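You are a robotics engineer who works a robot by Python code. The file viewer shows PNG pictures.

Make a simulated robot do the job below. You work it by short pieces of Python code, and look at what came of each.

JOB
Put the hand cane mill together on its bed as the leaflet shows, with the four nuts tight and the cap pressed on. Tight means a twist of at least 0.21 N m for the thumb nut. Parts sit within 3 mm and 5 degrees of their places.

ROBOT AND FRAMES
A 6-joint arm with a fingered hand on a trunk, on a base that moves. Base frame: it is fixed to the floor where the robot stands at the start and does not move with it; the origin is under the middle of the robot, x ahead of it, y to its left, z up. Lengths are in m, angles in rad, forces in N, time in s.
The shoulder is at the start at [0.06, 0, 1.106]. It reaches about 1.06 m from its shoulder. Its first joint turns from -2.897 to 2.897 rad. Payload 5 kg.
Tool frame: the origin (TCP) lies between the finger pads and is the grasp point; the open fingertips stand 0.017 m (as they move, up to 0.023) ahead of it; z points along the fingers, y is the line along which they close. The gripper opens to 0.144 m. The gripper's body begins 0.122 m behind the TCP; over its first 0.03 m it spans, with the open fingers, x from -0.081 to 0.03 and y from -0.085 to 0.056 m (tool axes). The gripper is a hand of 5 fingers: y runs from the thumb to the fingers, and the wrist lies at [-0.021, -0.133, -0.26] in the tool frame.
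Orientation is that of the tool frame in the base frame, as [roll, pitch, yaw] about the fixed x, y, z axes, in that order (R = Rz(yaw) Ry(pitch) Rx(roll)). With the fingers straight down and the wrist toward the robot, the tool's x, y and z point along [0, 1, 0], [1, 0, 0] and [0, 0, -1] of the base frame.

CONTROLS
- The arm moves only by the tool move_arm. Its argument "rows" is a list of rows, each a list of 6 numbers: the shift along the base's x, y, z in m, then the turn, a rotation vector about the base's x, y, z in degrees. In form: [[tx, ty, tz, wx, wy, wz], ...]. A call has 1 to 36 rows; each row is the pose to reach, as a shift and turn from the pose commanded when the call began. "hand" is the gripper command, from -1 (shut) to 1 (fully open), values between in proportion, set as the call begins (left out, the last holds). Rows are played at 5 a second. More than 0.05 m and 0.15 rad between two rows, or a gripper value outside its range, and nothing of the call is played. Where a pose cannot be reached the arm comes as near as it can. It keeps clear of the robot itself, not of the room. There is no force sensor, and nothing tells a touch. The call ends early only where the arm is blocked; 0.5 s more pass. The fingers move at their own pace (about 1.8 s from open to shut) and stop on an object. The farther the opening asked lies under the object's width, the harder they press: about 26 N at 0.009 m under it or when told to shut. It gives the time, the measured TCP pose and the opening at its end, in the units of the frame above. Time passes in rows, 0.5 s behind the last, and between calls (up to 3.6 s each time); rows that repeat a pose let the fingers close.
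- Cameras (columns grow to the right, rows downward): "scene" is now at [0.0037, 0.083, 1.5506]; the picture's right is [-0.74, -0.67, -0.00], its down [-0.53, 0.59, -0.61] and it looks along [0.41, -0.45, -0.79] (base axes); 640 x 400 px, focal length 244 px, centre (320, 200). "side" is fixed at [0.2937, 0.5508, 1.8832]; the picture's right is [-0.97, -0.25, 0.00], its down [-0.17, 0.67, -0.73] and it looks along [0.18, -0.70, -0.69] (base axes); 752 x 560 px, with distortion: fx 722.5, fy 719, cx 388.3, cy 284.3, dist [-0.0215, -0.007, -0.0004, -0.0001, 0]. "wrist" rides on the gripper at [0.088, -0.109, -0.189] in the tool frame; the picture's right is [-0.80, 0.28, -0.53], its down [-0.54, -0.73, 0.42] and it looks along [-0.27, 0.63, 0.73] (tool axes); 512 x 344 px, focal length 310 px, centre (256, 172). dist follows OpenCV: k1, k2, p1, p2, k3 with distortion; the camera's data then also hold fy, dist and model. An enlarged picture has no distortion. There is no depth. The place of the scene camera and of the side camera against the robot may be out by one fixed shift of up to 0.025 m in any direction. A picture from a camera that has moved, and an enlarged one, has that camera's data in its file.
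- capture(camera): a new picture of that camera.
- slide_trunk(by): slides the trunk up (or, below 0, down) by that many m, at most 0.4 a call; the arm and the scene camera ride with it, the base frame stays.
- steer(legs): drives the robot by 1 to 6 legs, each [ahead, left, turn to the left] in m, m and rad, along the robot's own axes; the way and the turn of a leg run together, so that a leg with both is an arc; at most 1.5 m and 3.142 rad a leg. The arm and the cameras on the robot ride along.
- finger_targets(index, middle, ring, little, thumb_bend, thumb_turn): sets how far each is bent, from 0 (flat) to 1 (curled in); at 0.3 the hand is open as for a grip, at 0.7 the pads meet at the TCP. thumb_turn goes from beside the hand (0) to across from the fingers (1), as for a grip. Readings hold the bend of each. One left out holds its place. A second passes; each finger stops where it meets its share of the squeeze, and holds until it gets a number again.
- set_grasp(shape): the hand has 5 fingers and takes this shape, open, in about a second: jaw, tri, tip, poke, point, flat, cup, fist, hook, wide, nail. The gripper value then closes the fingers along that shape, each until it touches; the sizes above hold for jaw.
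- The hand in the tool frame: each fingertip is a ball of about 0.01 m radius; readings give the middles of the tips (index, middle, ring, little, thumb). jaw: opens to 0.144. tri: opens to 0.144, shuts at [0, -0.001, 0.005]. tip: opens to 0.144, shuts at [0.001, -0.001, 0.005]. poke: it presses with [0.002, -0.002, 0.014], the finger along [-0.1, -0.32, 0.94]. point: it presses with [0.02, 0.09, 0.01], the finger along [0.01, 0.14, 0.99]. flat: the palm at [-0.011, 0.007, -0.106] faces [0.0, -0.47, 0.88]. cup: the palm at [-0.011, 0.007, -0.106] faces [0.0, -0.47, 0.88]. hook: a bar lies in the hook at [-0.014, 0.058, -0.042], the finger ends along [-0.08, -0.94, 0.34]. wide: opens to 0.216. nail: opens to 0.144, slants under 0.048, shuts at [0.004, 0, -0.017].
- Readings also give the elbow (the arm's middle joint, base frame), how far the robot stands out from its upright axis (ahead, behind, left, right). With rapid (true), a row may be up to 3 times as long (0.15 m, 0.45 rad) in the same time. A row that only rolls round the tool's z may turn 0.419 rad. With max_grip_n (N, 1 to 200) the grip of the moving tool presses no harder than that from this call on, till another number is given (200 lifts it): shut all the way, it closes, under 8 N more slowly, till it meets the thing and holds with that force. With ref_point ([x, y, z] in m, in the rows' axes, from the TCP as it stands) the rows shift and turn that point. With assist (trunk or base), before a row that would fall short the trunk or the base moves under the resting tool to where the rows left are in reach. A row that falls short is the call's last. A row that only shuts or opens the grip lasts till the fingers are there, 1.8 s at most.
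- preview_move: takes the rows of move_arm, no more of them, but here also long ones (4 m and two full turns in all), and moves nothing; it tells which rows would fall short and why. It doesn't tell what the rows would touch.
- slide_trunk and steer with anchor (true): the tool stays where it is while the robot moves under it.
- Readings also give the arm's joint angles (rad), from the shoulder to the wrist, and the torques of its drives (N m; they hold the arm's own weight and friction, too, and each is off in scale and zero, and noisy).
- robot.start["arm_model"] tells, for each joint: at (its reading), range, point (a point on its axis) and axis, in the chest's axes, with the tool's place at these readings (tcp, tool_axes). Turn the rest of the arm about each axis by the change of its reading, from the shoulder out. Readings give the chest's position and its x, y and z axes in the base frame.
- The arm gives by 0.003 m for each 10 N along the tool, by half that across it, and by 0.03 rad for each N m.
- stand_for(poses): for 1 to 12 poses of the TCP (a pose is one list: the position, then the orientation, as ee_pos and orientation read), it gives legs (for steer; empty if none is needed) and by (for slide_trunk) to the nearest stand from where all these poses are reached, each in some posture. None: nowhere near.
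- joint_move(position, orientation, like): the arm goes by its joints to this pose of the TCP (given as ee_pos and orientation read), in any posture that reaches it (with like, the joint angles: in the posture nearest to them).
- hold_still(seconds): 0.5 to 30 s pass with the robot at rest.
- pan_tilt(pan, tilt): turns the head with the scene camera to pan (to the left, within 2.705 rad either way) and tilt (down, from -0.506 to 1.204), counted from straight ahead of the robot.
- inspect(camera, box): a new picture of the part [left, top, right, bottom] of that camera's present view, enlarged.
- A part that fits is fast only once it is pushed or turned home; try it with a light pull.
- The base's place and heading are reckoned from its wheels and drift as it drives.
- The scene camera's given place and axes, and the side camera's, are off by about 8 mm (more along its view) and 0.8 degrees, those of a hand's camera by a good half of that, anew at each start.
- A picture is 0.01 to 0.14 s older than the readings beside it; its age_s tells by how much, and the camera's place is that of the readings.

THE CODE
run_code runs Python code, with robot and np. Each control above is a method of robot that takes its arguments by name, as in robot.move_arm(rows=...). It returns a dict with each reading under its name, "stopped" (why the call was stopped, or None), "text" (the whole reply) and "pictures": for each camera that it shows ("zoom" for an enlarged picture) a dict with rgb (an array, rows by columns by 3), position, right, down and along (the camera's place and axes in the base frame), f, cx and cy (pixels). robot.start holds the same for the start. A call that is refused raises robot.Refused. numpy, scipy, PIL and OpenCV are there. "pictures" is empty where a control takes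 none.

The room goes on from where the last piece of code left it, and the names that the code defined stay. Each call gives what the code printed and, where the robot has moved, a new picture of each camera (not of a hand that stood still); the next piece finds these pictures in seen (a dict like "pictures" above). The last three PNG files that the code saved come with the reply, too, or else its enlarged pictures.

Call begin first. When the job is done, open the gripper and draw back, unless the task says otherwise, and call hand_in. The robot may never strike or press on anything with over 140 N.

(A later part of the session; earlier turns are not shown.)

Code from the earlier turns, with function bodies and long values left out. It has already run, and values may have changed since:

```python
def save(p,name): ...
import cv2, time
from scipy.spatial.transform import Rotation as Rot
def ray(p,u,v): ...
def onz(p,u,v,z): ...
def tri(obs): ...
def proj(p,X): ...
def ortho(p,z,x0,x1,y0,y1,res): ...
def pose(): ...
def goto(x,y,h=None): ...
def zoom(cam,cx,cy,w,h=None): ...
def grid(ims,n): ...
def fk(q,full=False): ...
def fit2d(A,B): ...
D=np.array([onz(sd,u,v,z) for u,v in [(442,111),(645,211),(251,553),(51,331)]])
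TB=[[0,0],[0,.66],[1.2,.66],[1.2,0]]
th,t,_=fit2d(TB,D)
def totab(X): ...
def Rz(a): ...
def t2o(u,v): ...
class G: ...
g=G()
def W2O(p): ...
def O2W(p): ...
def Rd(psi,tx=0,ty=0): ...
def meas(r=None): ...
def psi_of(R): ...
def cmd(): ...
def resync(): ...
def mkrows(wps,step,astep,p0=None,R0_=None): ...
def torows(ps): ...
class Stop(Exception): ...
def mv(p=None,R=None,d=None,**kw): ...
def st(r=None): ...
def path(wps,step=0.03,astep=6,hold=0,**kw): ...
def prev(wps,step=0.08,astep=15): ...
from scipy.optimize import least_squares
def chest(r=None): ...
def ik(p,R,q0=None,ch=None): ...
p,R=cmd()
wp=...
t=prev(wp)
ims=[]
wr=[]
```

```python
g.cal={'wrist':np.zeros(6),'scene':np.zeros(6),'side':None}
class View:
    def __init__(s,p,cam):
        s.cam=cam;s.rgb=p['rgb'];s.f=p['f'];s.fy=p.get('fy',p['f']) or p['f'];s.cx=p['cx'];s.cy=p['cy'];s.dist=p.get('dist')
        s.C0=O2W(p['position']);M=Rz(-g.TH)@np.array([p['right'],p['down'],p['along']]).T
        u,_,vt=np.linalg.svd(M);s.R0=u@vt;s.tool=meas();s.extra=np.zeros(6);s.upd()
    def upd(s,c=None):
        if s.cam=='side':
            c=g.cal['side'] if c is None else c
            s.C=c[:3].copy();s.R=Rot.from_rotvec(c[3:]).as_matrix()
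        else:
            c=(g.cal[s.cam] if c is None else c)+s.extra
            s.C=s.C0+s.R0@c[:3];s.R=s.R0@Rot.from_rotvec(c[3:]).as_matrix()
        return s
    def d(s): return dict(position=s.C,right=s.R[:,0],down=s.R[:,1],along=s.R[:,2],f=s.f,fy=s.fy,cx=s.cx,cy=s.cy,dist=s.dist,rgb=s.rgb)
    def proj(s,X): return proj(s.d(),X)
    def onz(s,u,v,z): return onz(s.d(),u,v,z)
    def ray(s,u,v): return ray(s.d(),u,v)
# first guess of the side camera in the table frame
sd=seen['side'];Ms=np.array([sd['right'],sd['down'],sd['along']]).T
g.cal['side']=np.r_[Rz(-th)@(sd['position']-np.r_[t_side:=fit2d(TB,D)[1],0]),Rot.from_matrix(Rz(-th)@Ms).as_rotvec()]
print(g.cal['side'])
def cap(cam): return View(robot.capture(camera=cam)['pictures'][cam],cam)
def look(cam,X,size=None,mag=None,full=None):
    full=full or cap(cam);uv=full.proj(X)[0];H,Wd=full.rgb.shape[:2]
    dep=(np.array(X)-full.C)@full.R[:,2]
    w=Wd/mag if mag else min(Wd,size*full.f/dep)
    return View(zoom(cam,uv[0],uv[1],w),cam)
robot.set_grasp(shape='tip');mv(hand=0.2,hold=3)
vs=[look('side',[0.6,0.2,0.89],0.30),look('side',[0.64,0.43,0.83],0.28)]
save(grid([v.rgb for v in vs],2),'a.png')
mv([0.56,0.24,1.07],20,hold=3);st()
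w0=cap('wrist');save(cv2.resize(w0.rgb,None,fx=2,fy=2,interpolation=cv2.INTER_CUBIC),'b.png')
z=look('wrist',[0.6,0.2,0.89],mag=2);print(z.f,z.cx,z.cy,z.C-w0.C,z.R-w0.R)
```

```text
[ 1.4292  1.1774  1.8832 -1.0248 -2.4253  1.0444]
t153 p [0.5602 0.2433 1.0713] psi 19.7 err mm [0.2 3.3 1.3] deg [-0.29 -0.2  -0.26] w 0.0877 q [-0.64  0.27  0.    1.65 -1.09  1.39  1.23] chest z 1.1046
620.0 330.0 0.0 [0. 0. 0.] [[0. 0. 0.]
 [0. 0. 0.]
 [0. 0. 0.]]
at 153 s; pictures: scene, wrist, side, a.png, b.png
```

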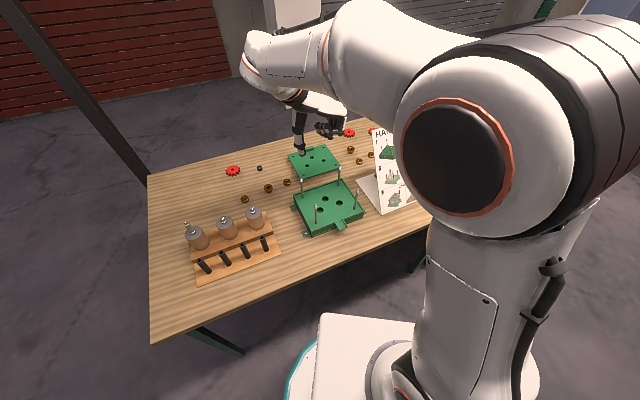

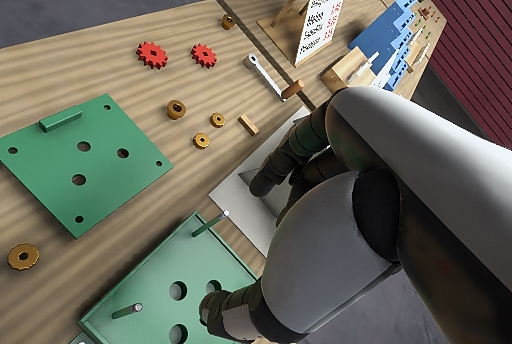

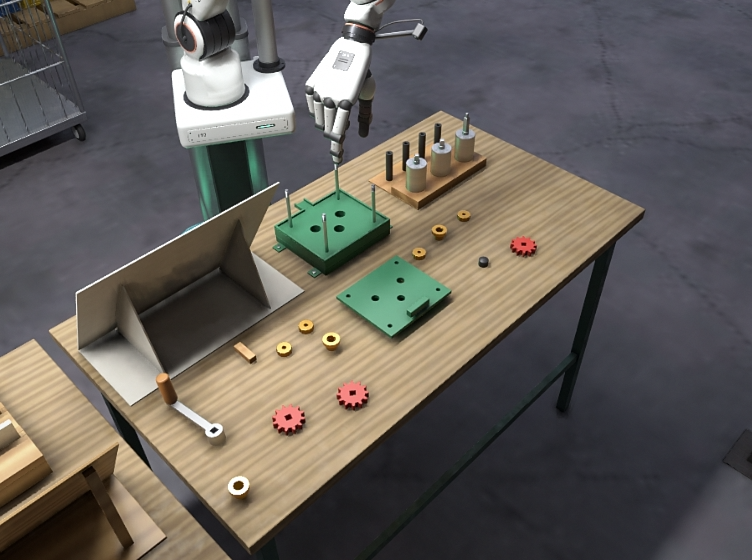

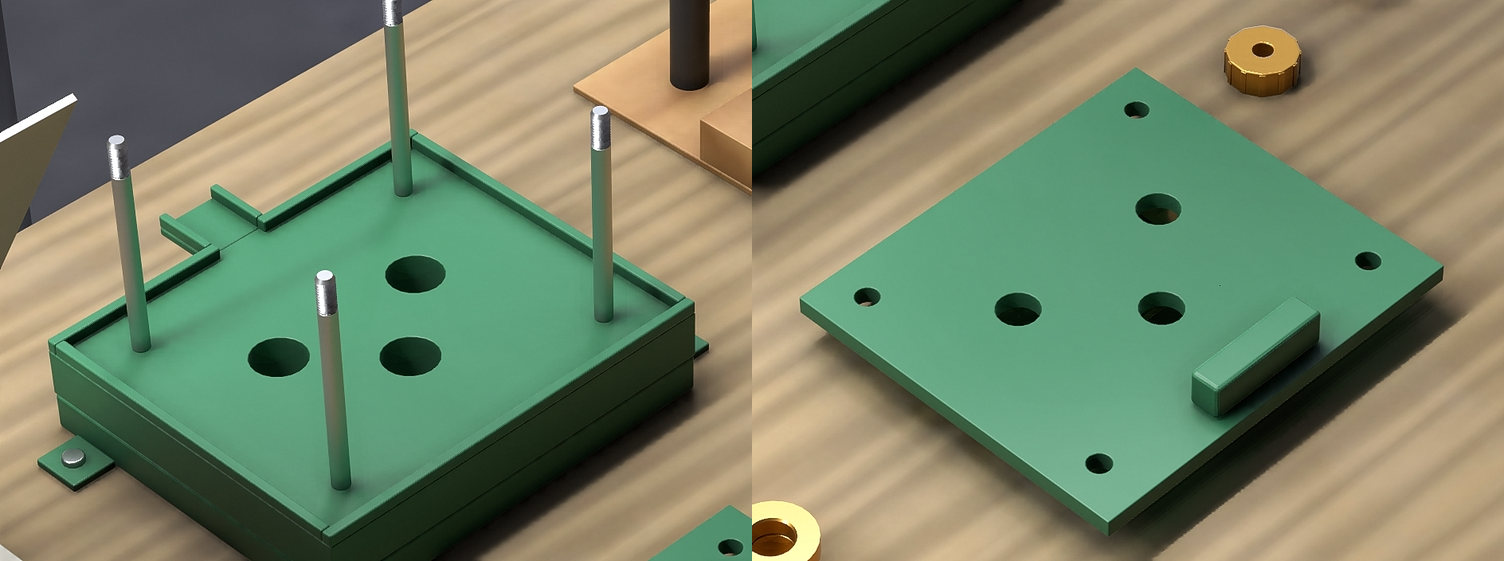

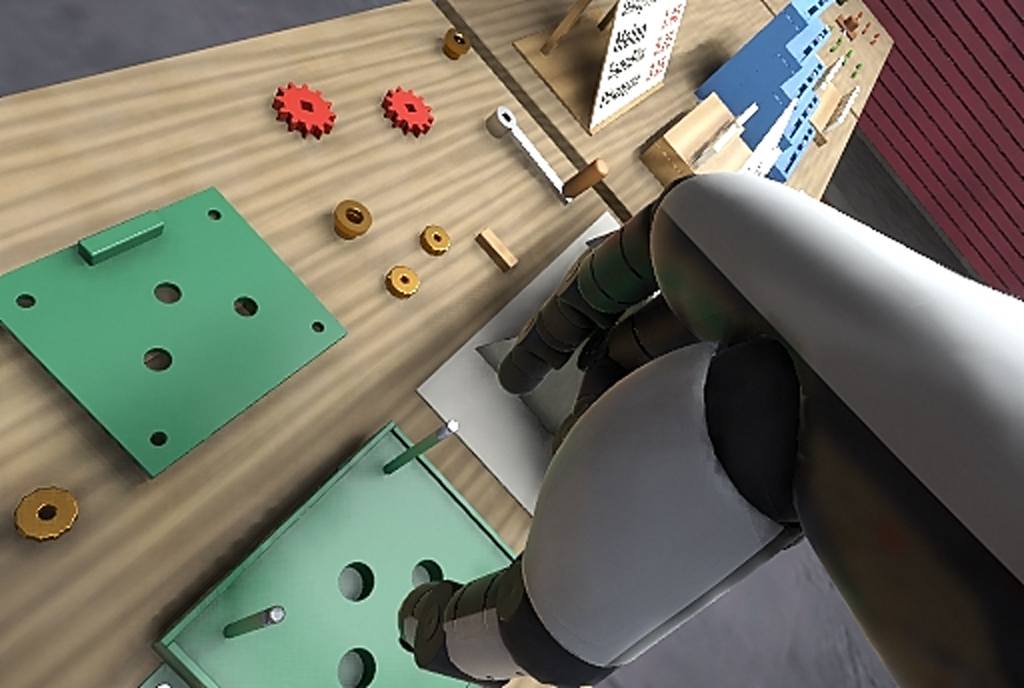

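```python
sb,sp=vs
F0={}
zb,zp=0.865,0.838
for n,(u,v) in dict(bK=(410,356),bL=(415,274),bR=(278,357)).items(): F0[n]=sb.onz(u,v,zb)
for n,(u,v) in dict(pK=(1161,308),pL=(1158,209),pR=(1018,309),pFL=(1136,110),pFR=(867,297),pBR=(1099,463),pBL=(1368,260)).items(): F0[n]=sp.onz(u-752,v,zp)
for n,a,b in [('bK',(sb,410,356),(356,581)),('pK',(sp,1161-752,308),(168,292)),('pBL',(sp,1368-752,260),(25,301)),('pFR',(sp,867-752,297),(318,326)),('rodBR',(sb,324,275),(453,426)),('rodBL',(sb,600,110),(277,613))]:
    print(n,tri([(a[0].d(),a[1],a[2]),(w0.d(),b[0]/2,b[1]/2)]))
for k in F0: print(k,F0[k])
CAL=[]
poses=[([0.62,0.20,1.08],Rd(20)),([0.68,0.17,1.16],Rd(45)),([0.62,0.22,1.07],Rd(70)),([0.60,0.30,1.06],Rd(95)),([0.62,0.33,1.04],Rd(45,-15,0)),([0.58,0.2,1.08],Rd(0,-15,0)),([0.55,0.18,1.08],Rd(-25,-10,10)),([0.62,0.25,1.10],Rd(30,-25,-10)),([0.5,0.25,1.06],Rd(40,10,15)),([0.55,0.34,1.0],Rd(60,0,0)),([0.6,0.16,1.05],Rd(10,0,-10))]
for p,R in poses: print(ik(p,R)[0],end=' ')
t=prev(poses,0.15,25);print(t)
```

```text
bK (array([0.5795, 0.2112, 0.8401]), [0.012387682898145418, 0.012387682898145297])
pK (array([0.6242, 0.4502, 0.8176]), [0.013011356512134052, 0.013011356512133991])
pBL (array([0.5497, 0.4861, 0.8177]), [0.011235006357551505, 0.01123500635755173])
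pFR (array([0.6995, 0.3705, 0.8178]), [0.014639440481070742, 0.014639440481070668])
rodBR (array([0.6512, 0.2484, 0.9399]), [0.013646629434627872, 0.013646629434627928])
rodBL (array([0.506 , 0.2472, 0.9451]), [0.010083530938158145, 0.010083530938158137])
bK [0.603  0.2211 0.865 ]
bL [0.5651 0.1834 0.865 ]
bR [0.6403 0.1836 0.865 ]
pK [0.6481 0.4547 0.838 ]
pL [0.61  0.417 0.838]
pR [0.6854 0.4171 0.838 ]
pFL [0.575  0.3719 0.838 ]
pFR [0.7199 0.3724 0.838 ]
pBR [0.7206 0.493  0.838 ]
pBL [0.5755 0.4926 0.838 ]
[-0.5223  0.1232  0.      1.8125 -1.0545  1.2773  1.1883] [-0.2858 -0.0968  0.      1.8593 -0.7097  1.0077  0.5036] [-0.3132  0.0247  0.      1.9532 -0.3482  0.6152  0.1383] [-0.2705  0.2697  0.      1.6773  0.1624  0.6952 -0.72  ] [-0.5314  0.3149  0.      1.779  -1.3477  0.794   1.4118] [-0.7413  0.32    0.      1.6672 -1.4375  1.8017  1.481 ] [-0.7668  0.3792  0.      1.5613 -1.3949  2.075   1.7428] [-0.6975  0.2278  0.      1.834  -1.6126  1.3689  1.3488] [-0.5404  0.1074  0.      1.8717 -0.5564  0.8135  0.977 ] [-0.5196  0.4082  0.      1.637  -0.7596  0.6988  0.7643] [-0.5951  0.2246  0.      1.7618 -1.1499  1.5888  1.1893] every row is in reach
fingertips at the last pose, as now bent (base frame): [[0.733, -0.562, 1.046], [0.716, -0.618, 1.12], [0.733, -0.628, 1.135], [0.747, -0.635, 1.148], [0.701, -0.666, 1.047]]
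at 153 s; pictures: scene, wrist, side
```

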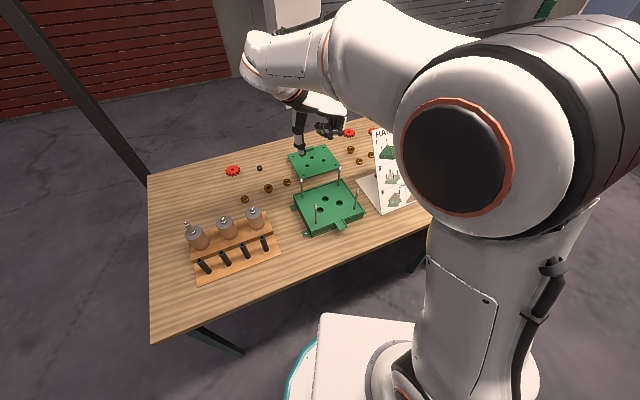

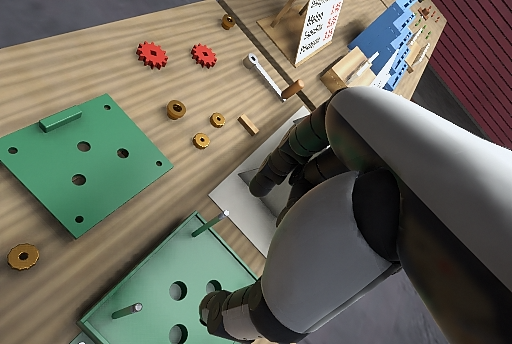

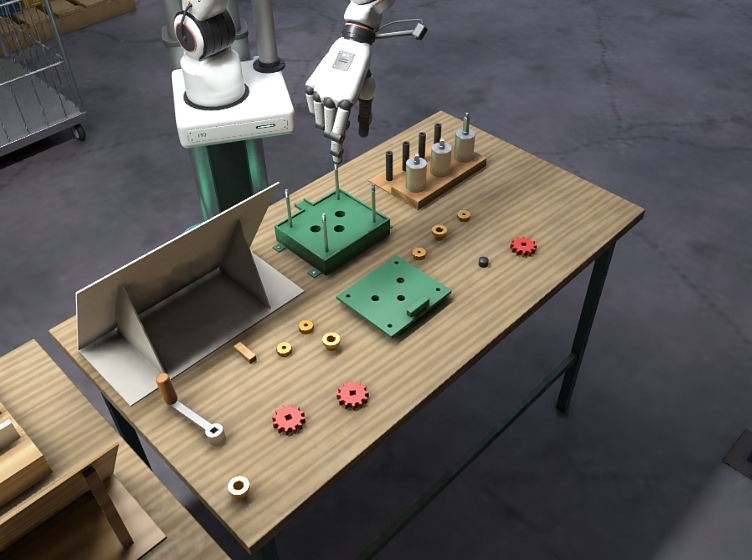

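```python
poses=[([0.57,0.13,1.08],Rd(20)),([0.58,0.12,1.17],Rd(45)),([0.57,0.20,1.07],Rd(70)),([0.56,0.28,1.06],Rd(95)),([0.57,0.33,1.04],Rd(45,-15,0)),([0.55,0.16,1.08],Rd(0,-15,0)),([0.52,0.15,1.08],Rd(-25,-10,10)),([0.57,0.22,1.10],Rd(30,-25,-10)),([0.5,0.22,1.06],Rd(40,10,15)),([0.55,0.36,1.0],Rd(60,0,0)),([0.55,0.10,1.04],Rd(5,0,-10)),([0.48,0.10,1.05],Rd(-10,0,0))]
t=prev(poses,0.15,25);print(t[:200])
if 'fall short' not in t:
  for p,R in poses:
    mv(p,R,hold=4);g.last=robot.hold_still(seconds=1);st()
    f=cap('wrist');CAL.append(dict(full=f,plate=look('wrist',[0.625,0.44,0.82],0.36,full=f),bed=look('wrist',[0.58,0.19,0.87],0.28,full=f),r=g.last))
  save(grid([c['full'].rgb for c in CAL],3),'a.png')
```

```text
every row is in reach
fingertips at the last pose, as now bent (base frame): [[0.747, -0.704, 1.046], [0.723, -0.758, 1.119], [0.737, -0.776, 1.13], [0.75, -0.787, 1.14], [0.682, -0.791, 1.047]]
t156 p [0.5708 0.133  1.085 ] psi 19.9 err mm [0.8 3.  5. ] deg [-0.25  0.01 -0.15] w 0.0877 q [-0.65 -0.04  0.    1.99 -1.09  1.37  1.26] chest z 1.1046
t159 p [0.5783 0.1182 1.1717] psi 44.8 err mm [-1.7 -1.8  1.7] deg [-0.06  0.06 -0.16] w 0.0877 q [-0.54 -0.26  0.    1.98 -0.87  1.2   0.69] chest z 1.1046
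t162 p [0.5727 0.1999 1.0733] psi 70.1 err mm [ 2.7 -0.1  3.3] deg [-0.11 -0.02  0.05] w 0.0877 q [-0.42 -0.05  0.    2.02 -0.48  0.65  0.31] chest z 1.1046
t164 p [0.5597 0.2828 1.0615] psi 94.9 err mm [-0.3  2.8  1.5] deg [-0.2  -0.13 -0.08] w 0.0877 q [-0.35  0.21  0.    1.76  0.1   0.66 -0.59] chest z 1.1046
t168 p [0.5695 0.3322 1.0416] psi 45.2 err mm [-0.5  2.2  1.6] deg [ 0.07 -0.15  0.19] w 0.0877 q [-0.63  0.33  0.    1.75 -1.36  0.89  1.42] chest z 1.1057
t172 p [0.5499 0.1635 1.0825] psi -0.0 err mm [-0.1  3.5  2.5] deg [-0.   -0.05 -0.03] w 0.0877 q [-0.82  0.25  0.    1.75 -1.44  1.86  1.51] chest z 1.1057
t174 p [0.5181 0.1523 1.0824] psi -26.6 err mm [-1.9  2.3  2.4] deg [-0.08 -0.09  0.14] w 0.0877 q [-0.84  0.33  0.    1.62 -1.39  2.12  1.77] chest z 1.1057
t178 p [0.5709 0.2216 1.1019] psi 34.6 err mm [0.9 1.6 1.9] deg [-0.12 -0.08 -0.11] w 0.0877 q [-0.81  0.2   0.    1.87 -1.62  1.49  1.34] chest z 1.1057
t182 p [0.5007 0.2219 1.0602] psi 42.6 err mm [0.7 1.9 0.2] deg [-0.26 -0.21  0.03] w 0.0877 q [-0.55  0.04  0.    1.95 -0.56  0.81  0.99] chest z 1.1057
t185 p [0.5492 0.361  0.9986] psi 60.0 err mm [-0.8  1.  -1.4] deg [-0.32 -0.15  0.03] w 0.0877 q [-0.52  0.47  0.    1.55 -0.75  0.74  0.73] chest z 1.1057
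t189 p [0.5484 0.102  1.0398] psi 4.9 err mm [-1.6  2.  -0.2] deg [-0.36 -0.12 -0.08] w 0.0877 q [-0.71  0.14  0.    1.89 -1.14  1.7   1.32] chest z 1.1057
t192 p [0.4801 0.1022 1.054 ] psi -9.9 err mm [0.1 2.2 4. ] deg [-0.18  0.3   0.06] w 0.0877 q [-0.85  0.15  0.    1.84 -1.12  1.84  1.65] chest z 1.1057
at 192 s; pictures: scene, wrist, side, a.png
```

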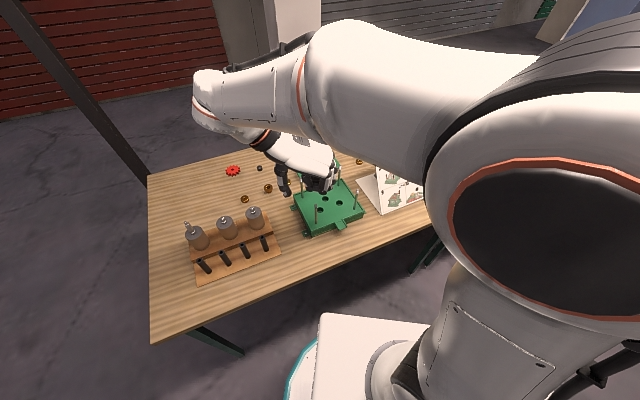

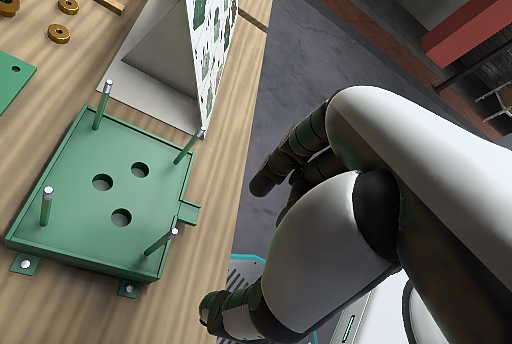

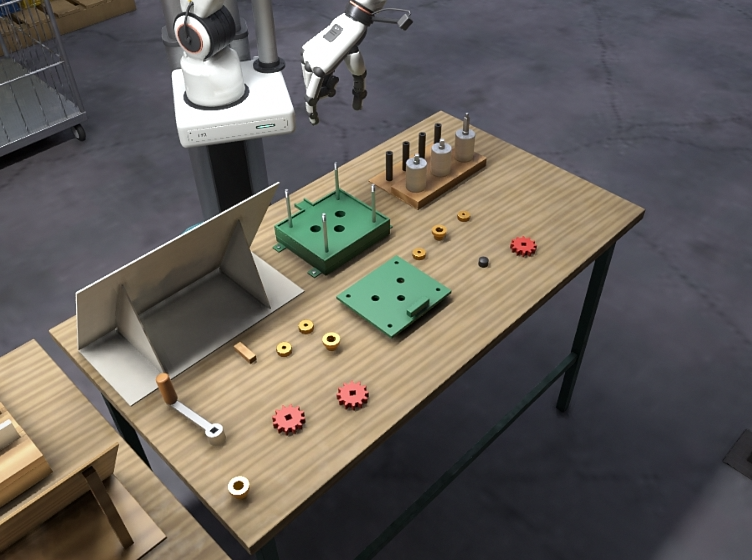

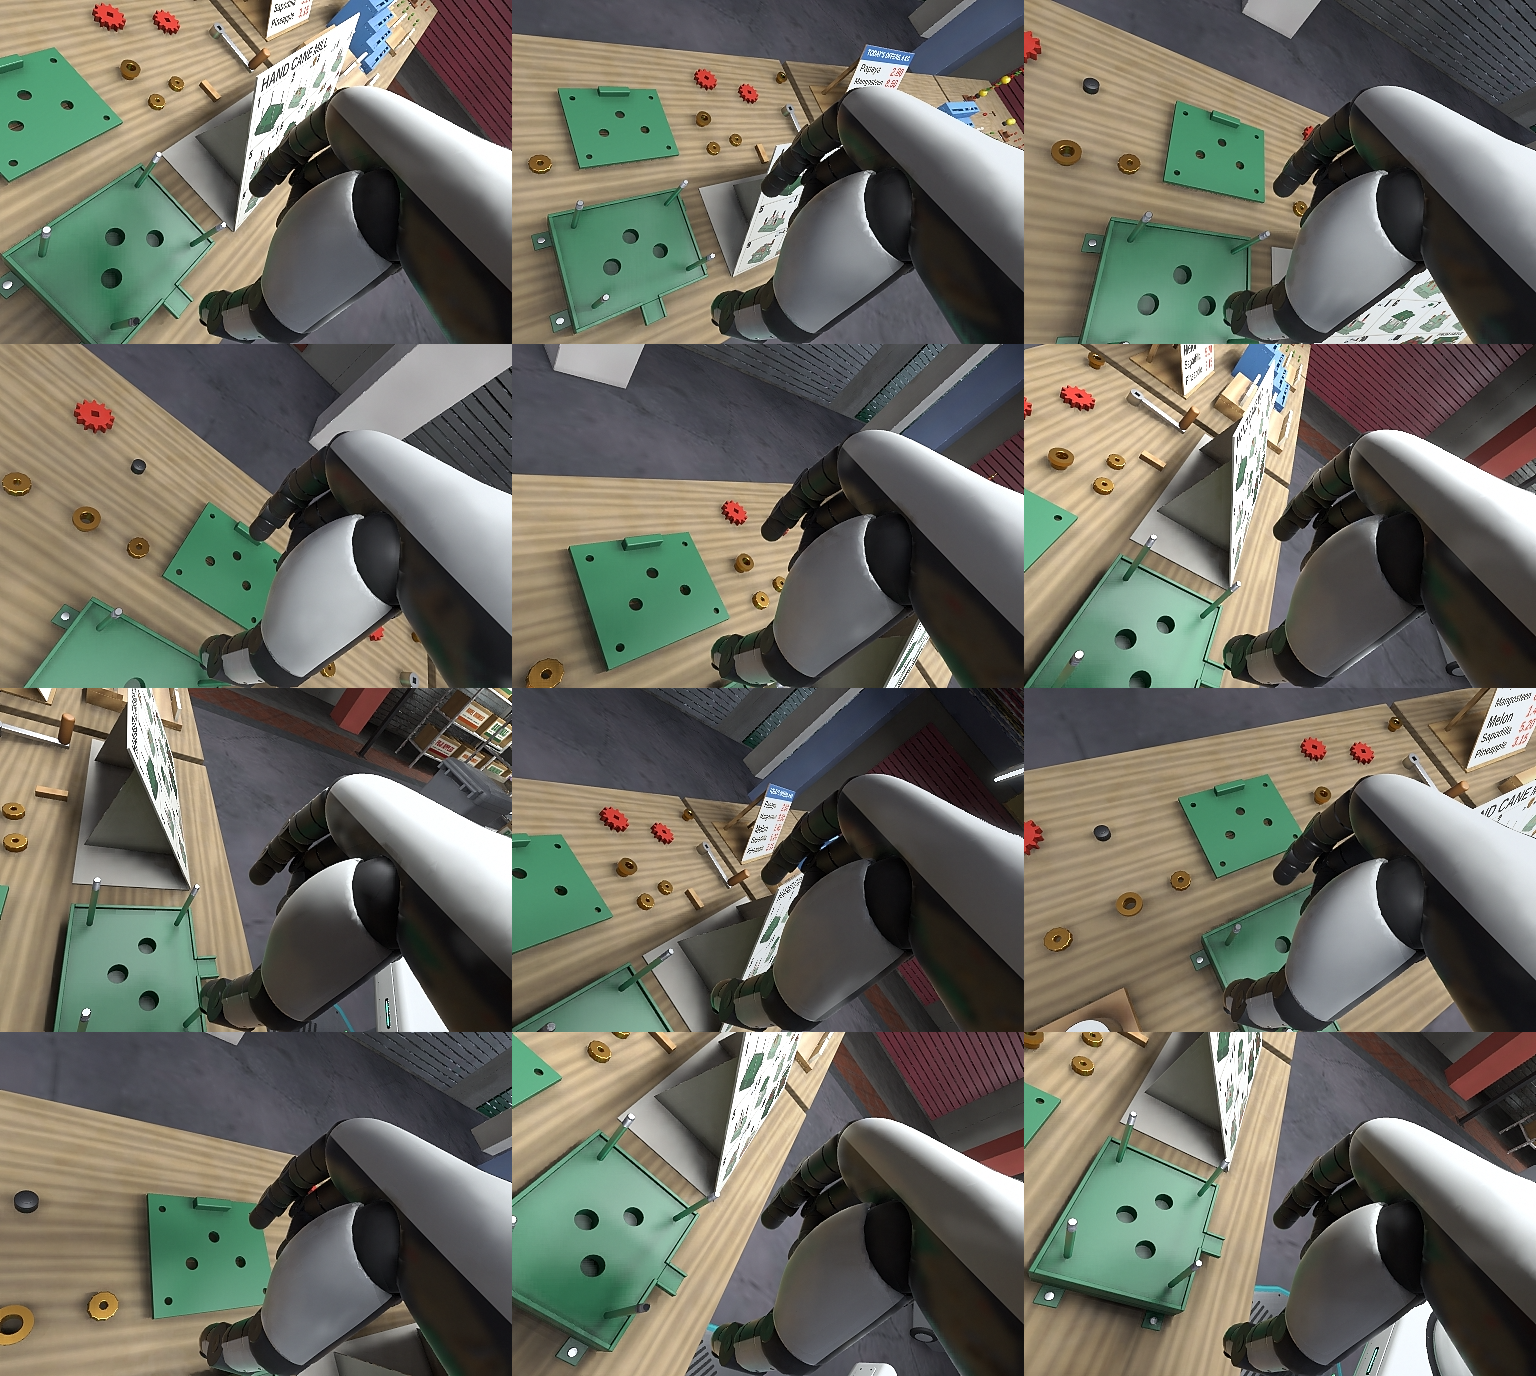

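```python
from scipy.ndimage import map_coordinates, gaussian_filter
def circ(c,r,n=60,axis=None,a0=0,a1=360):
    a=np.radians(np.linspace(a0,a1,n,endpoint=(a1-a0)<360));P=np.stack([np.cos(a),np.sin(a),0*a],1);T=np.stack([-np.sin(a),np.cos(a),0*a],1)
    if axis is not None: P=P@axis.T;T=T@axis.T
    return np.array(c)+r*P,T
def seg(a,b,n=20):
    a=np.array(a,float);b=np.array(b,float);t=np.linspace(0,1,n)[:,None];return a+(b-a)*t,np.tile((b-a)/np.linalg.norm(b-a),(n,1))
def uvn(v,P,T):
    uv=v.proj(P);t=v.proj(P+1e-4*T)-uv;t/=np.linalg.norm(t,axis=1)[:,None]+1e-12
    return uv,np.stack([t[:,1],-t[:,0]],1)
def sm(v,s=0.8):
    if not hasattr(v,'_sm'): v._sm=gaussian_filter(np.sqrt(v.rgb.astype(np.float32)+4)*16,(s,s,0))
    return v._sm
def samp(v,uv):
    im=sm(v);sh=uv.shape[:-1];uv=uv.reshape(-1,2)-PO
    return np.stack([map_coordinates(im[...,c],[uv[:,1],uv[:,0]],order=1,mode='nearest') for c in range(3)],-1).reshape(sh+(3,))
PO=0.5
def edges(v,uv,n,rad,pref=0.5):
    s=np.arange(-rad-1,rad+1.01,0.5);t=np.stack([-n[:,1],n[:,0]],1)
    Q=uv[:,None,:]+s[None,:,None]*n[:,None,:]
    I=sum(samp(v,Q+k*t[:,None,:]) for k in (-1,0,1))/3
    Gd=np.linalg.norm(I[:,2:]-I[:,:-2],axis=2);s=s[1:-1]
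    pk=np.zeros_like(Gd);pk[:,1:-1]=np.where((Gd[:,1:-1]>=Gd[:,2:])&(Gd[:,1:-1]>=Gd[:,:-2]),Gd[:,1:-1],0)
    k=np.argmax(pk*(1-pref*(s/(rad+0.5))**2),1).clip(1,len(s)-2);i=np.arange(len(k))
    a,b,c=Gd[i,k-1],Gd[i,k],Gd[i,k+1];off=s[k]+0.5*np.clip(0.5*(a-c)/(a-2*b+c-1e-9),-1,1)
    H,Wd=v.rgb.shape[:2];ok=(uv[:,0]>3)&(uv[:,0]<Wd-3)&(uv[:,1]>3)&(uv[:,1]<H-3)
    return off,pk[i,k]*ok
def coarse(v,uv,n,N,stepp=1):
    d=np.arange(-N,N+0.1,stepp);D=np.stack(np.meshgrid(d,d),-1).reshape(-1,2);Q=uv[None]+D[:,None]
    Gd=np.linalg.norm(samp(v,Q+n[None])-samp(v,Q-n[None]),axis=2);s=np.minimum(Gd,60).mean(1)
    return D[np.argmax(s)],s.max()
def findcirc(v,c,r,sh=(0,0),N=4):
    P,T=circ(c,r,48);uv,n=uvn(v,P,T);c0=v.proj(c)[0];H,Wd=v.rgb.shape[:2];uv=uv+sh;c0=c0+sh
    if (uv<3).any() or (uv[:,0]>Wd-3).any() or (uv[:,1]>H-3).any() or (np.array(c)-v.C)@v.R[:,2]<0.05: return None
    x=np.r_[coarse(v,uv,n,N)[0],0.];rel=uv-c0
    for rad in (3,2,1.5):
        q=uv+x[:2]+x[2]*rel;off,w=edges(v,q,n,rad);J=np.c_[n,(rel*n).sum(1)];m=w>8
        if m.sum()<20: return None
        s=least_squares(lambda d:(J@d-off)[m],np.zeros(3),loss='cauchy',f_scale=0.3);x+=s.x
    inl=(np.abs(s.fun)<0.5).sum()/48
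    return c0+x[:2],r*(1+x[2]),inl
man={0:dict(bK=(115,237),bR=(154,238),bL=(111,278),pK=(24,94),pR=(66,104),pL=(15,125)),1:dict(bK=(118,236),bR=(148,250),bL=(100,266),pK=(108,114),pR=(133,129),pL=(93,132)),2:dict(bK=(158,274),bR=(182,305),bL=(124,303),pK=(198,142),pR=(216,164),pL=(177,155)),11:dict(bK=(102,182),bR=(139,169),bL=(121,217)),4:dict(pK=(140,228),pR=(173,245),pL=(124,260)),6:dict(bK=(117,285),bR=(147,257),bL=(148,312)),9:dict(pK=(213,204),pR=(239,229),pL=(191,231))}
F1={}
for k in ['bK','bR','bL','pK','pR','pL']:
    F1[k],e=tri([(CAL[i]['full'].d(),*m[k]) for i,m in man.items() if k in m]);print(k,F1[k],np.round(np.array(e)*1e3,1),F1[k]-F0[k])
```

```text
bK [0.5725 0.2172 0.8429] [0.5 3.  6.6 2.2 7.6] [-0.0305 -0.0039 -0.0221]
bR [0.6096 0.1825 0.8443] [0.8 2.1 7.5 2.7 7.3] [-0.0307 -0.0011 -0.0207]
bL [0.5375 0.1797 0.8435] [0.4 2.6 6.6 2.  7.2] [-0.0277 -0.0037 -0.0215]
pK [0.616  0.4617 0.8109] [3.4 2.2 3.6 1.6 2.6] [-0.0321  0.0071 -0.0271]
pR [0.6535 0.4248 0.8129] [2.9 2.1 2.9 1.7 3.3] [-0.0319  0.0078 -0.0251]
pL [0.5802 0.422  0.8109] [2.4 3.2 3.8 1.2 2.9] [-0.0298  0.0051 -0.0271]
at 192 s; pictures: none, as the robot has not moved
```

```python
def ba(obs,F,cams=('wrist',),prior=True):
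    keys=sorted({k for _,k,_ in obs});x0=np.r_[np.concatenate([g.cal[c] for c in cams]),np.concatenate([F[k] for k in keys])]
    vs=list({id(v):v for v,_,_ in obs}.values());nc=6*len(cams)
    def f(x):
        for v in vs:
            if v.cam in cams: i=cams.index(v.cam);v.upd(x[6*i:6*i+6])
        X=dict(zip(keys,x[nc:].reshape(-1,3)));r=[]
        for v,k,uv in obs: r.append((v.proj(X[k])[0]-uv)*((X[k]-v.C)@v.R[:,2])/v.f*1e3)
        pr=[x[6*i:6*i+6]/np.r_[[0.01]*3,[0.02]*3]*0.3 for i,c in enumerate(cams) if c!='side']
        return np.concatenate(r+pr)
    s=least_squares(f,x0,loss='soft_l1',f_scale=0.5,x_scale=1e-3);r=f(s.x)[:2*len(obs)].reshape(-1,2)
    for i,c in enumerate(cams): g.cal[c]=s.x[6*i:6*i+6]
    F.update(dict(zip(keys,s.x[nc:].reshape(-1,3))));return r
obs=[(CAL[i]['full'],k,np.array(uv)+0.5) for i,m in man.items() for k,uv in m.items()]
r=ba(obs,F1);print(g.cal['wrist'],np.sqrt((r**2).mean()))
sh=np.mean([F1[k]-F0[k] for k in ('pK','pL','pR')],0)
for k in F0:
    if k not in F1: F1[k]=F0[k]+sh
RAD={k:(0.0112 if k[0]=='b' else 0.008 if len(k)==2 else 0.0045) for k in F1}
for it in range(2):
    obs=[];rr={k:[] for k in F1}
    for i,c in enumerate(CAL):
        for nm in ('bed','plate'):
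            v=c[nm].upd()
            for k in F1:
                if k[0]!=nm[0]: continue
                o=findcirc(v,F1[k],RAD[k],N=7 if it==0 else 4)
                if o and o[2]>0.7: obs.append((v,k,o[0]));rr[k].append(o[1]);v.i=i
    r=ba(obs,F1);print(len(obs),g.cal['wrist'],np.sqrt((r**2).mean()))
    for k in F1:
        if rr[k]: RAD[k]=np.median(rr[k])
for k in F1: print(k,F1[k],'%.5f'%RAD[k],len(rr[k]))
for i in range(12):
    m=[j for j,o in enumerate(obs) if o[0].i==i]
    if m: print(i,len(m),r[m].mean(0),r[m].std(0))
```

```text
[ 0.0102 -0.0089 -0.0041 -0.021   0.0006 -0.0027] 0.4533885698631825
72 [ 0.0053 -0.0029 -0.0076 -0.0055  0.0082 -0.0087] 0.5947196978568685
73 [ 0.0055 -0.0027 -0.0074 -0.0052  0.0078 -0.0087] 0.5977993304103124
bK [0.5785 0.2121 0.8346] 0.01268 8
bR [0.6177 0.1758 0.8348] 0.01268 7
bL [0.5415 0.1729 0.837 ] 0.01258 6
pK [0.6189 0.454  0.8196] 0.00862 7
pR [0.6577 0.4176 0.8204] 0.00861 8
pL [0.5827 0.415  0.8194] 0.00867 7
pFL [0.5496 0.369  0.8193] 0.00487 7
pFR [0.6943 0.3751 0.8194] 0.00477 10
pBR [0.6893 0.4944 0.8204] 0.00468 7
pBL [0.5452 0.4899 0.8191] 0.00480 6
0 9 [-0.3118 -0.8678] [0.1648 0.3334]
1 10 [-0.1321  0.7885] [0.1953 0.185 ]
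2 10 [ 0.0873 -0.6067] [0.0845 0.1675]
3 7 [0.1196 0.2143] [0.1372 0.2505]
4 7 [-0.219  -0.2437] [0.2569 0.2141]
5 3 [ 0.6753 -0.4304] [0.2285 0.1916]
6 3 [-1.3195  0.1335] [0.2413 0.0688]
7 3 [-0.1257  0.856 ] [0.2678 0.0306]
8 8 [ 0.5397 -0.2811] [0.3702 0.1892]
9 5 [-0.7277  0.4796] [0.0844 0.0703]
10 4 [1.0945 1.103 ] [0.2874 0.0686]
11 4 [0.4015 0.2639] [0.2081 0.1582]
at 192 s; pictures: none, as the robot has not moved
```

```python
path([([0.42,0.15,1.12],Rd(30)),([0.62,0.1,1.2],Rd(70))],hold=3);g.last=robot.hold_still(seconds=1)
fs=cap('side');SV=[look('side',[0.6,0.2,0.9],0.33,full=fs),look('side',[0.64,0.43,0.83],0.28,full=fs)]
fc=cap('scene');HV=[look('scene',[0.58,0.19,0.86],0.33,full=fc),look('scene',[0.62,0.43,0.82],0.36,full=fc)]
def model(m):
    bx,by,bz,ba_,px,py,pz,pa,hx,ky,sy,rx,ry,rh=m;F={}
    pat=dict(K=(0,ky),L=(-hx,sy),R=(hx,sy),FL=(-rx,-ry),FR=(rx,-ry),BL=(-rx,ry),BR=(rx,ry))
    for k,(x,y) in pat.items():
        F['p'+k]=np.array([px,py,pz])+Rz(pa)@[x,y,0]
        if len(k)==1: F['b'+k]=np.array([bx,by,bz])+Rz(ba_)@[x,y,0]
        else: F['r'+k]=np.array([bx,by,bz+rh])+Rz(ba_)@[x,y,0]
    return F
M=np.array([0.579,0.19,0.836,0.035,0.6195,0.432,0.82,0.035,0.0377,0.022,-0.0157,0.0723,0.06,0.10])
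FM=model(M)
# side & head cameras: start from the clicks
sobs=[(sb,'bK',(410,356)),(sb,'bL',(415,274)),(sb,'bR',(278,357)),(sb,'rBR',(324,275)),(sb,'rBL',(600,110)),(sb,'rFR',(116,139))]+[(sp,k,(u-752,v)) for k,(u,v) in dict(pK=(1161,308),pL=(1158,209),pR=(1018,309),pFL=(1136,110),pFR=(867,297),pBR=(1099,463),pBL=(1368,260)).items()]
def f(x):
    sb.upd(x[:6]);sp.upd(x[:6]);m=M.copy();m[-1]=x[6];F=model(m);return np.concatenate([v.proj(F[k])[0]-uv for v,k,uv in sobs])
s=least_squares(f,np.r_[g.cal['side'],0.1],x_scale=1e-3);print(s.x,np.abs(s.fun).max());g.cal['side']=s.x[:6];M[-1]=s.x[6]
def over(v,curves,scale=1,col=(255,0,255),im=None):
    if im is None: im=cv2.resize(v.rgb,None,fx=scale,fy=scale,interpolation=cv2.INTER_CUBIC) if scale!=1 else v.rgb.copy()
    for c in curves:
        P=c[0] if isinstance(c,tuple) else np.atleast_2d(c)
        for u,w in v.proj(P)*scale:
            if 0<=u<im.shape[1] and 0<=w<im.shape[0]: im[int(w),int(u)]=col
    return im
def mcurves(F): return [circ(F[k],RAD.get(k,0.003),60) for k in F]
FM=model(M)
save(grid([over(v.upd(),mcurves(FM)) for v in SV+HV+[CAL[11]['bed'],CAL[0]['bed']]],2),'a.png')
```

```text
[ 1.3626  1.1907  1.8877 -0.9833 -2.4673  1.0322  0.1052] 1.6975031688558317
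at 197 s; pictures: scene, wrist, side, a.png
```

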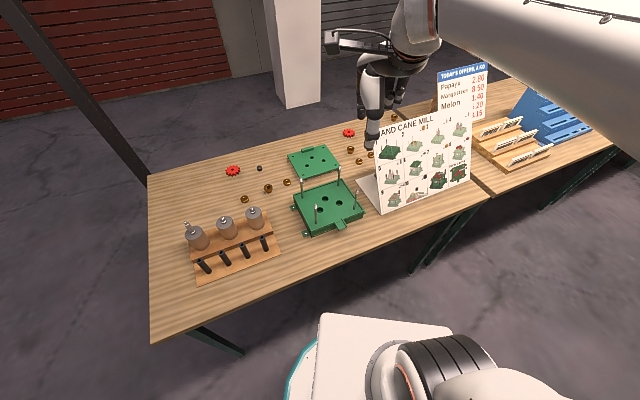

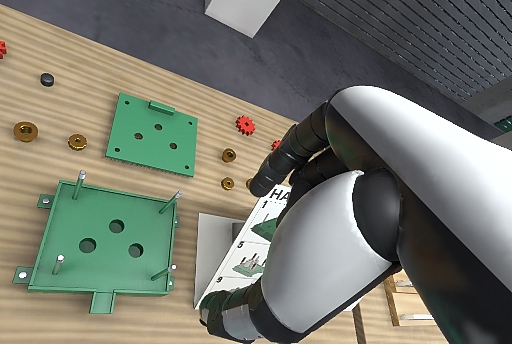

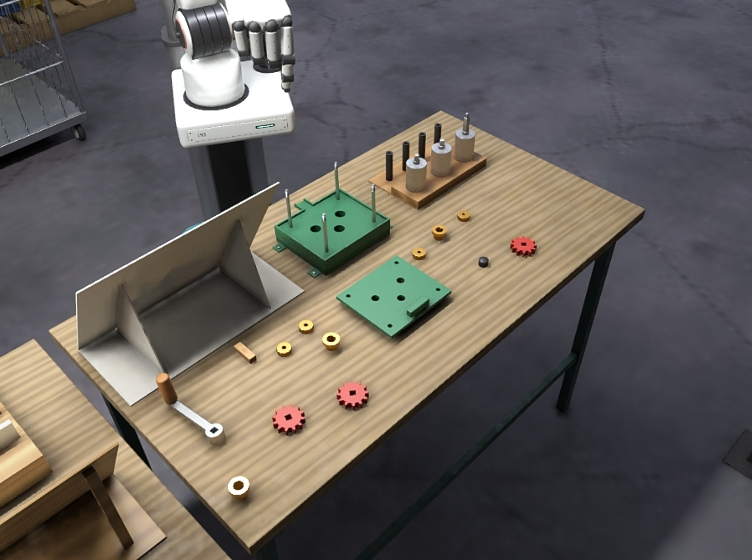

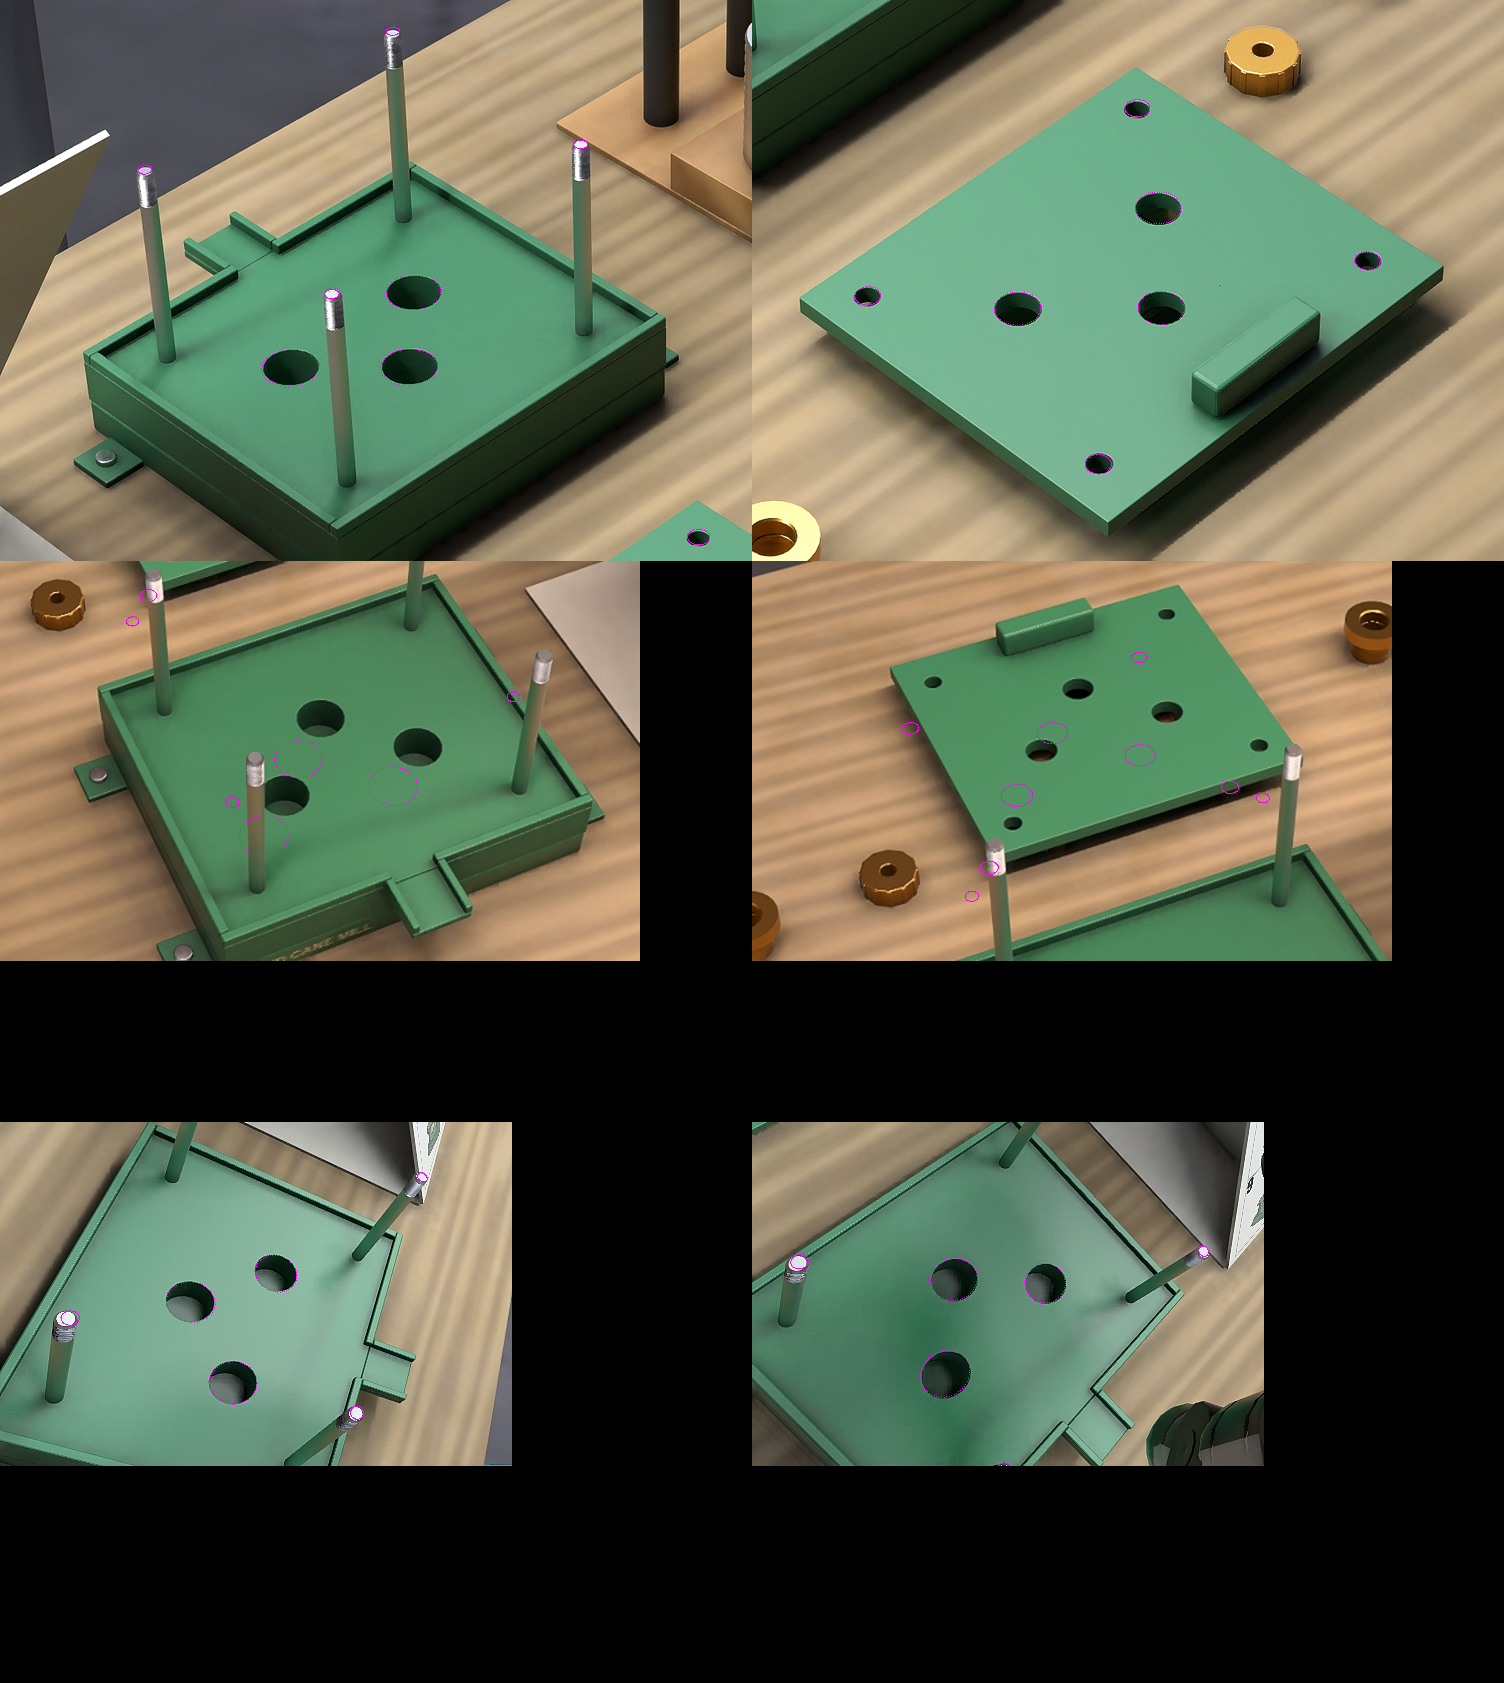

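```python
hobs=[(HV[0],k,(u,v-561)) for k,(u,v) in dict(bK=(320,718),bR=(417,747),bL=(285,795),rFL=(255,757),rFR=(543,654),rBL=(153,577)).items()]+[(HV[1],k,(u-752,v-561)) for k,(u,v) in dict(pK=(1078,688),pR=(1167,711),pL=(1041,750),pBL=(933,682),pBR=(1166,614),pFR=(1259,745),pFL=(1013,823)).items()]
def f(x):
    for v in HV: v.upd(x)
    return np.r_[np.concatenate([v.proj(FM[k])[0]-uv for v,k,uv in hobs]),x/0.03]
s=least_squares(f,np.zeros(6),x_scale=1e-3);print(s.x,np.abs(s.fun).max());g.cal['scene']=s.x
RAD.update({k:0.0126 for k in('bK','bL','bR')});RAD.update({k:0.0086 for k in('pK','pL','pR')});RAD.update({'p'+k:0.0048 for k in('FL','FR','BL','BR')});RAD.update({'r'+k:0.0026 for k in('FL','FR','BL','BR')})
groups=[[c['bed'],c['plate'],c['full']] for c in CAL]
def detect(views,F,N=5,keys=None):
    out=[]
    for k in keys or F:
        for v in views:
            o=findcirc(v,F[k],RAD[k],N=N)
            if o and o[2]>0.72 and abs(o[1]/RAD[k]-1)<0.2: out.append((v,k,o[0],o[1]));break
    return out
EX=np.zeros((12,6))
Ctool=np.array([0.088,-0.109,-0.189])
def setx(x):
    g.cal['wrist']=x[:6];g.cal['side']=x[6:12];g.cal['scene']=x[12:18]
    for i,gr in enumerate(groups):
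        e=x[32+6*i:38+6*i]
        for v in gr:
            lever=v.R0.T@(v.C0-v.tool[0]);v.extra=np.r_[e[:3]+np.cross(e[3:],lever),e[3:]];v.upd()
    for v in SV+HV: v.upd()
    return model(x[18:32])
x=np.r_[g.cal['wrist'],g.cal['side'],g.cal['scene'],M,EX.ravel()]
for it in range(3):
    FM=setx(x);obs=sum([detect(gr,FM,N=6 if it==0 else 3) for gr in groups+[SV,HV]],[])
    def f(x):
        F=setx(x);r=[(v.proj(F[k])[0]-uv)/(0.25 if k[0]!='r' else 0.4) for v,k,uv,_ in obs]
        return np.concatenate(r+[x[:6]/np.r_[[0.005]*3,[0.01]*3],(x[32:].reshape(-1,6)/np.r_[[0.0005]*3,[0.002]*3]).ravel()])
    s=least_squares(f,x,loss='soft_l1',f_scale=2,x_scale=1e-3,max_nfev=30);x=s.x;FM=setx(x)
    print(len(obs),np.sqrt((s.fun[:2*len(obs)]**2).mean()))
M=x[18:32];print(g.cal);print(M);print(x[32:].reshape(-1,6)*1e3)
cov=np.linalg.inv(s.jac.T@s.jac);print(np.sqrt(np.diag(cov))[:32]*1e3)
for k in FM: print(k,FM[k],np.round(1e3*np.median([o[3] for o in obs if o[1]==k]),2),len([o for o in obs if o[1]==k]))
```

```text
[-0.0032  0.0146  0.0146 -0.0076 -0.0097 -0.0092] 1.9872160006462707
123 0.21510034807421302
124 0.22154523173273855
124 0.22148617604789878
{'wrist': array([ 0.0071, -0.0014, -0.0055, -0.0038,  0.0042, -0.0063]), 'scene': array([-0.0063,  0.0194,  0.0238, -0.0012, -0.0065, -0.0132]), 'side': array([ 1.3612,  1.1975,  1.8738, -0.9831, -2.4628,  1.0464])}
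[ 0.5782  0.1898  0.8387  0.0374  0.6192  0.4313  0.8207  0.0371  0.0375  0.022  -0.0155  0.072   0.06    0.1033]
[[-0.3394 -0.2754 -0.3557  0.9358 -0.8106  1.2741]
 [-0.0351  0.284   0.0301 -0.5089 -0.2545 -1.4378]
 [-0.046  -0.394  -0.3087  1.5081  0.6224  0.7279]
 [ 0.3669 -0.0333  0.3267 -0.4964  0.2209 -0.119 ]
 [-0.1392  0.0075  0.1052 -0.4094 -0.3594  0.3702]
 [ 1.129  -0.3193  0.1882  0.146  -0.3639 -0.1553]
 [-0.6557  0.066  -0.4904  1.0698 -0.3992  0.1434]
 [-0.1189  0.8789 -0.2897 -1.4009 -0.3046 -0.083 ]
 [ 0.1635 -0.4805  0.1998  0.5692  1.6424  1.0609]
 [-0.4133  0.2664 -0.042  -0.6971 -1.3793 -0.4894]
 [ 0.2584  0.6335  0.1319 -0.8608  1.2764 -0.3876]
 [ 0.1433 -0.4497  0.4181  0.0424  0.1354 -1.1117]]
[0.6367 0.6348 0.7685 1.3711 1.2683 1.5468 3.4204 3.0132 2.24   2.4121 1.7366 1.3872 1.2862 1.2158 1.7635 0.854  1.5177 1.7631 0.4286 0.4252 1.4576 2.1239
 0.7087 0.6539 1.4921 2.1057 0.0981 0.0737 0.0575 0.1833 0.1529 0.2873]
pK [0.6184 0.4533 0.8207] 8.55 9
bK [0.5773 0.2117 0.8387] 12.5 10
pL [0.5824 0.4144 0.8207] 8.58 9
bL [0.5413 0.1729 0.8387] 12.5 8
pR [0.6573 0.4172 0.8207] 8.54 10
bR [0.6162 0.1757 0.8387] 12.51 9
pFL [0.5495 0.3687 0.8207] 4.79 9
rFL [0.5085 0.1272 0.9419] 2.99 6
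pFR [0.6934 0.374  0.8207] 4.7 12
rFR [0.6523 0.1325 0.9419] 3.01 7
pBL [0.5451 0.4886 0.8207] 4.75 8
rBL [0.504  0.247  0.9419] 2.99 9
pBR [0.6889 0.4939 0.8207] 4.66 9
rBR [0.6478 0.2524 0.9419] 2.94 9
at 197 s; pictures: none, as the robot has not moved
```

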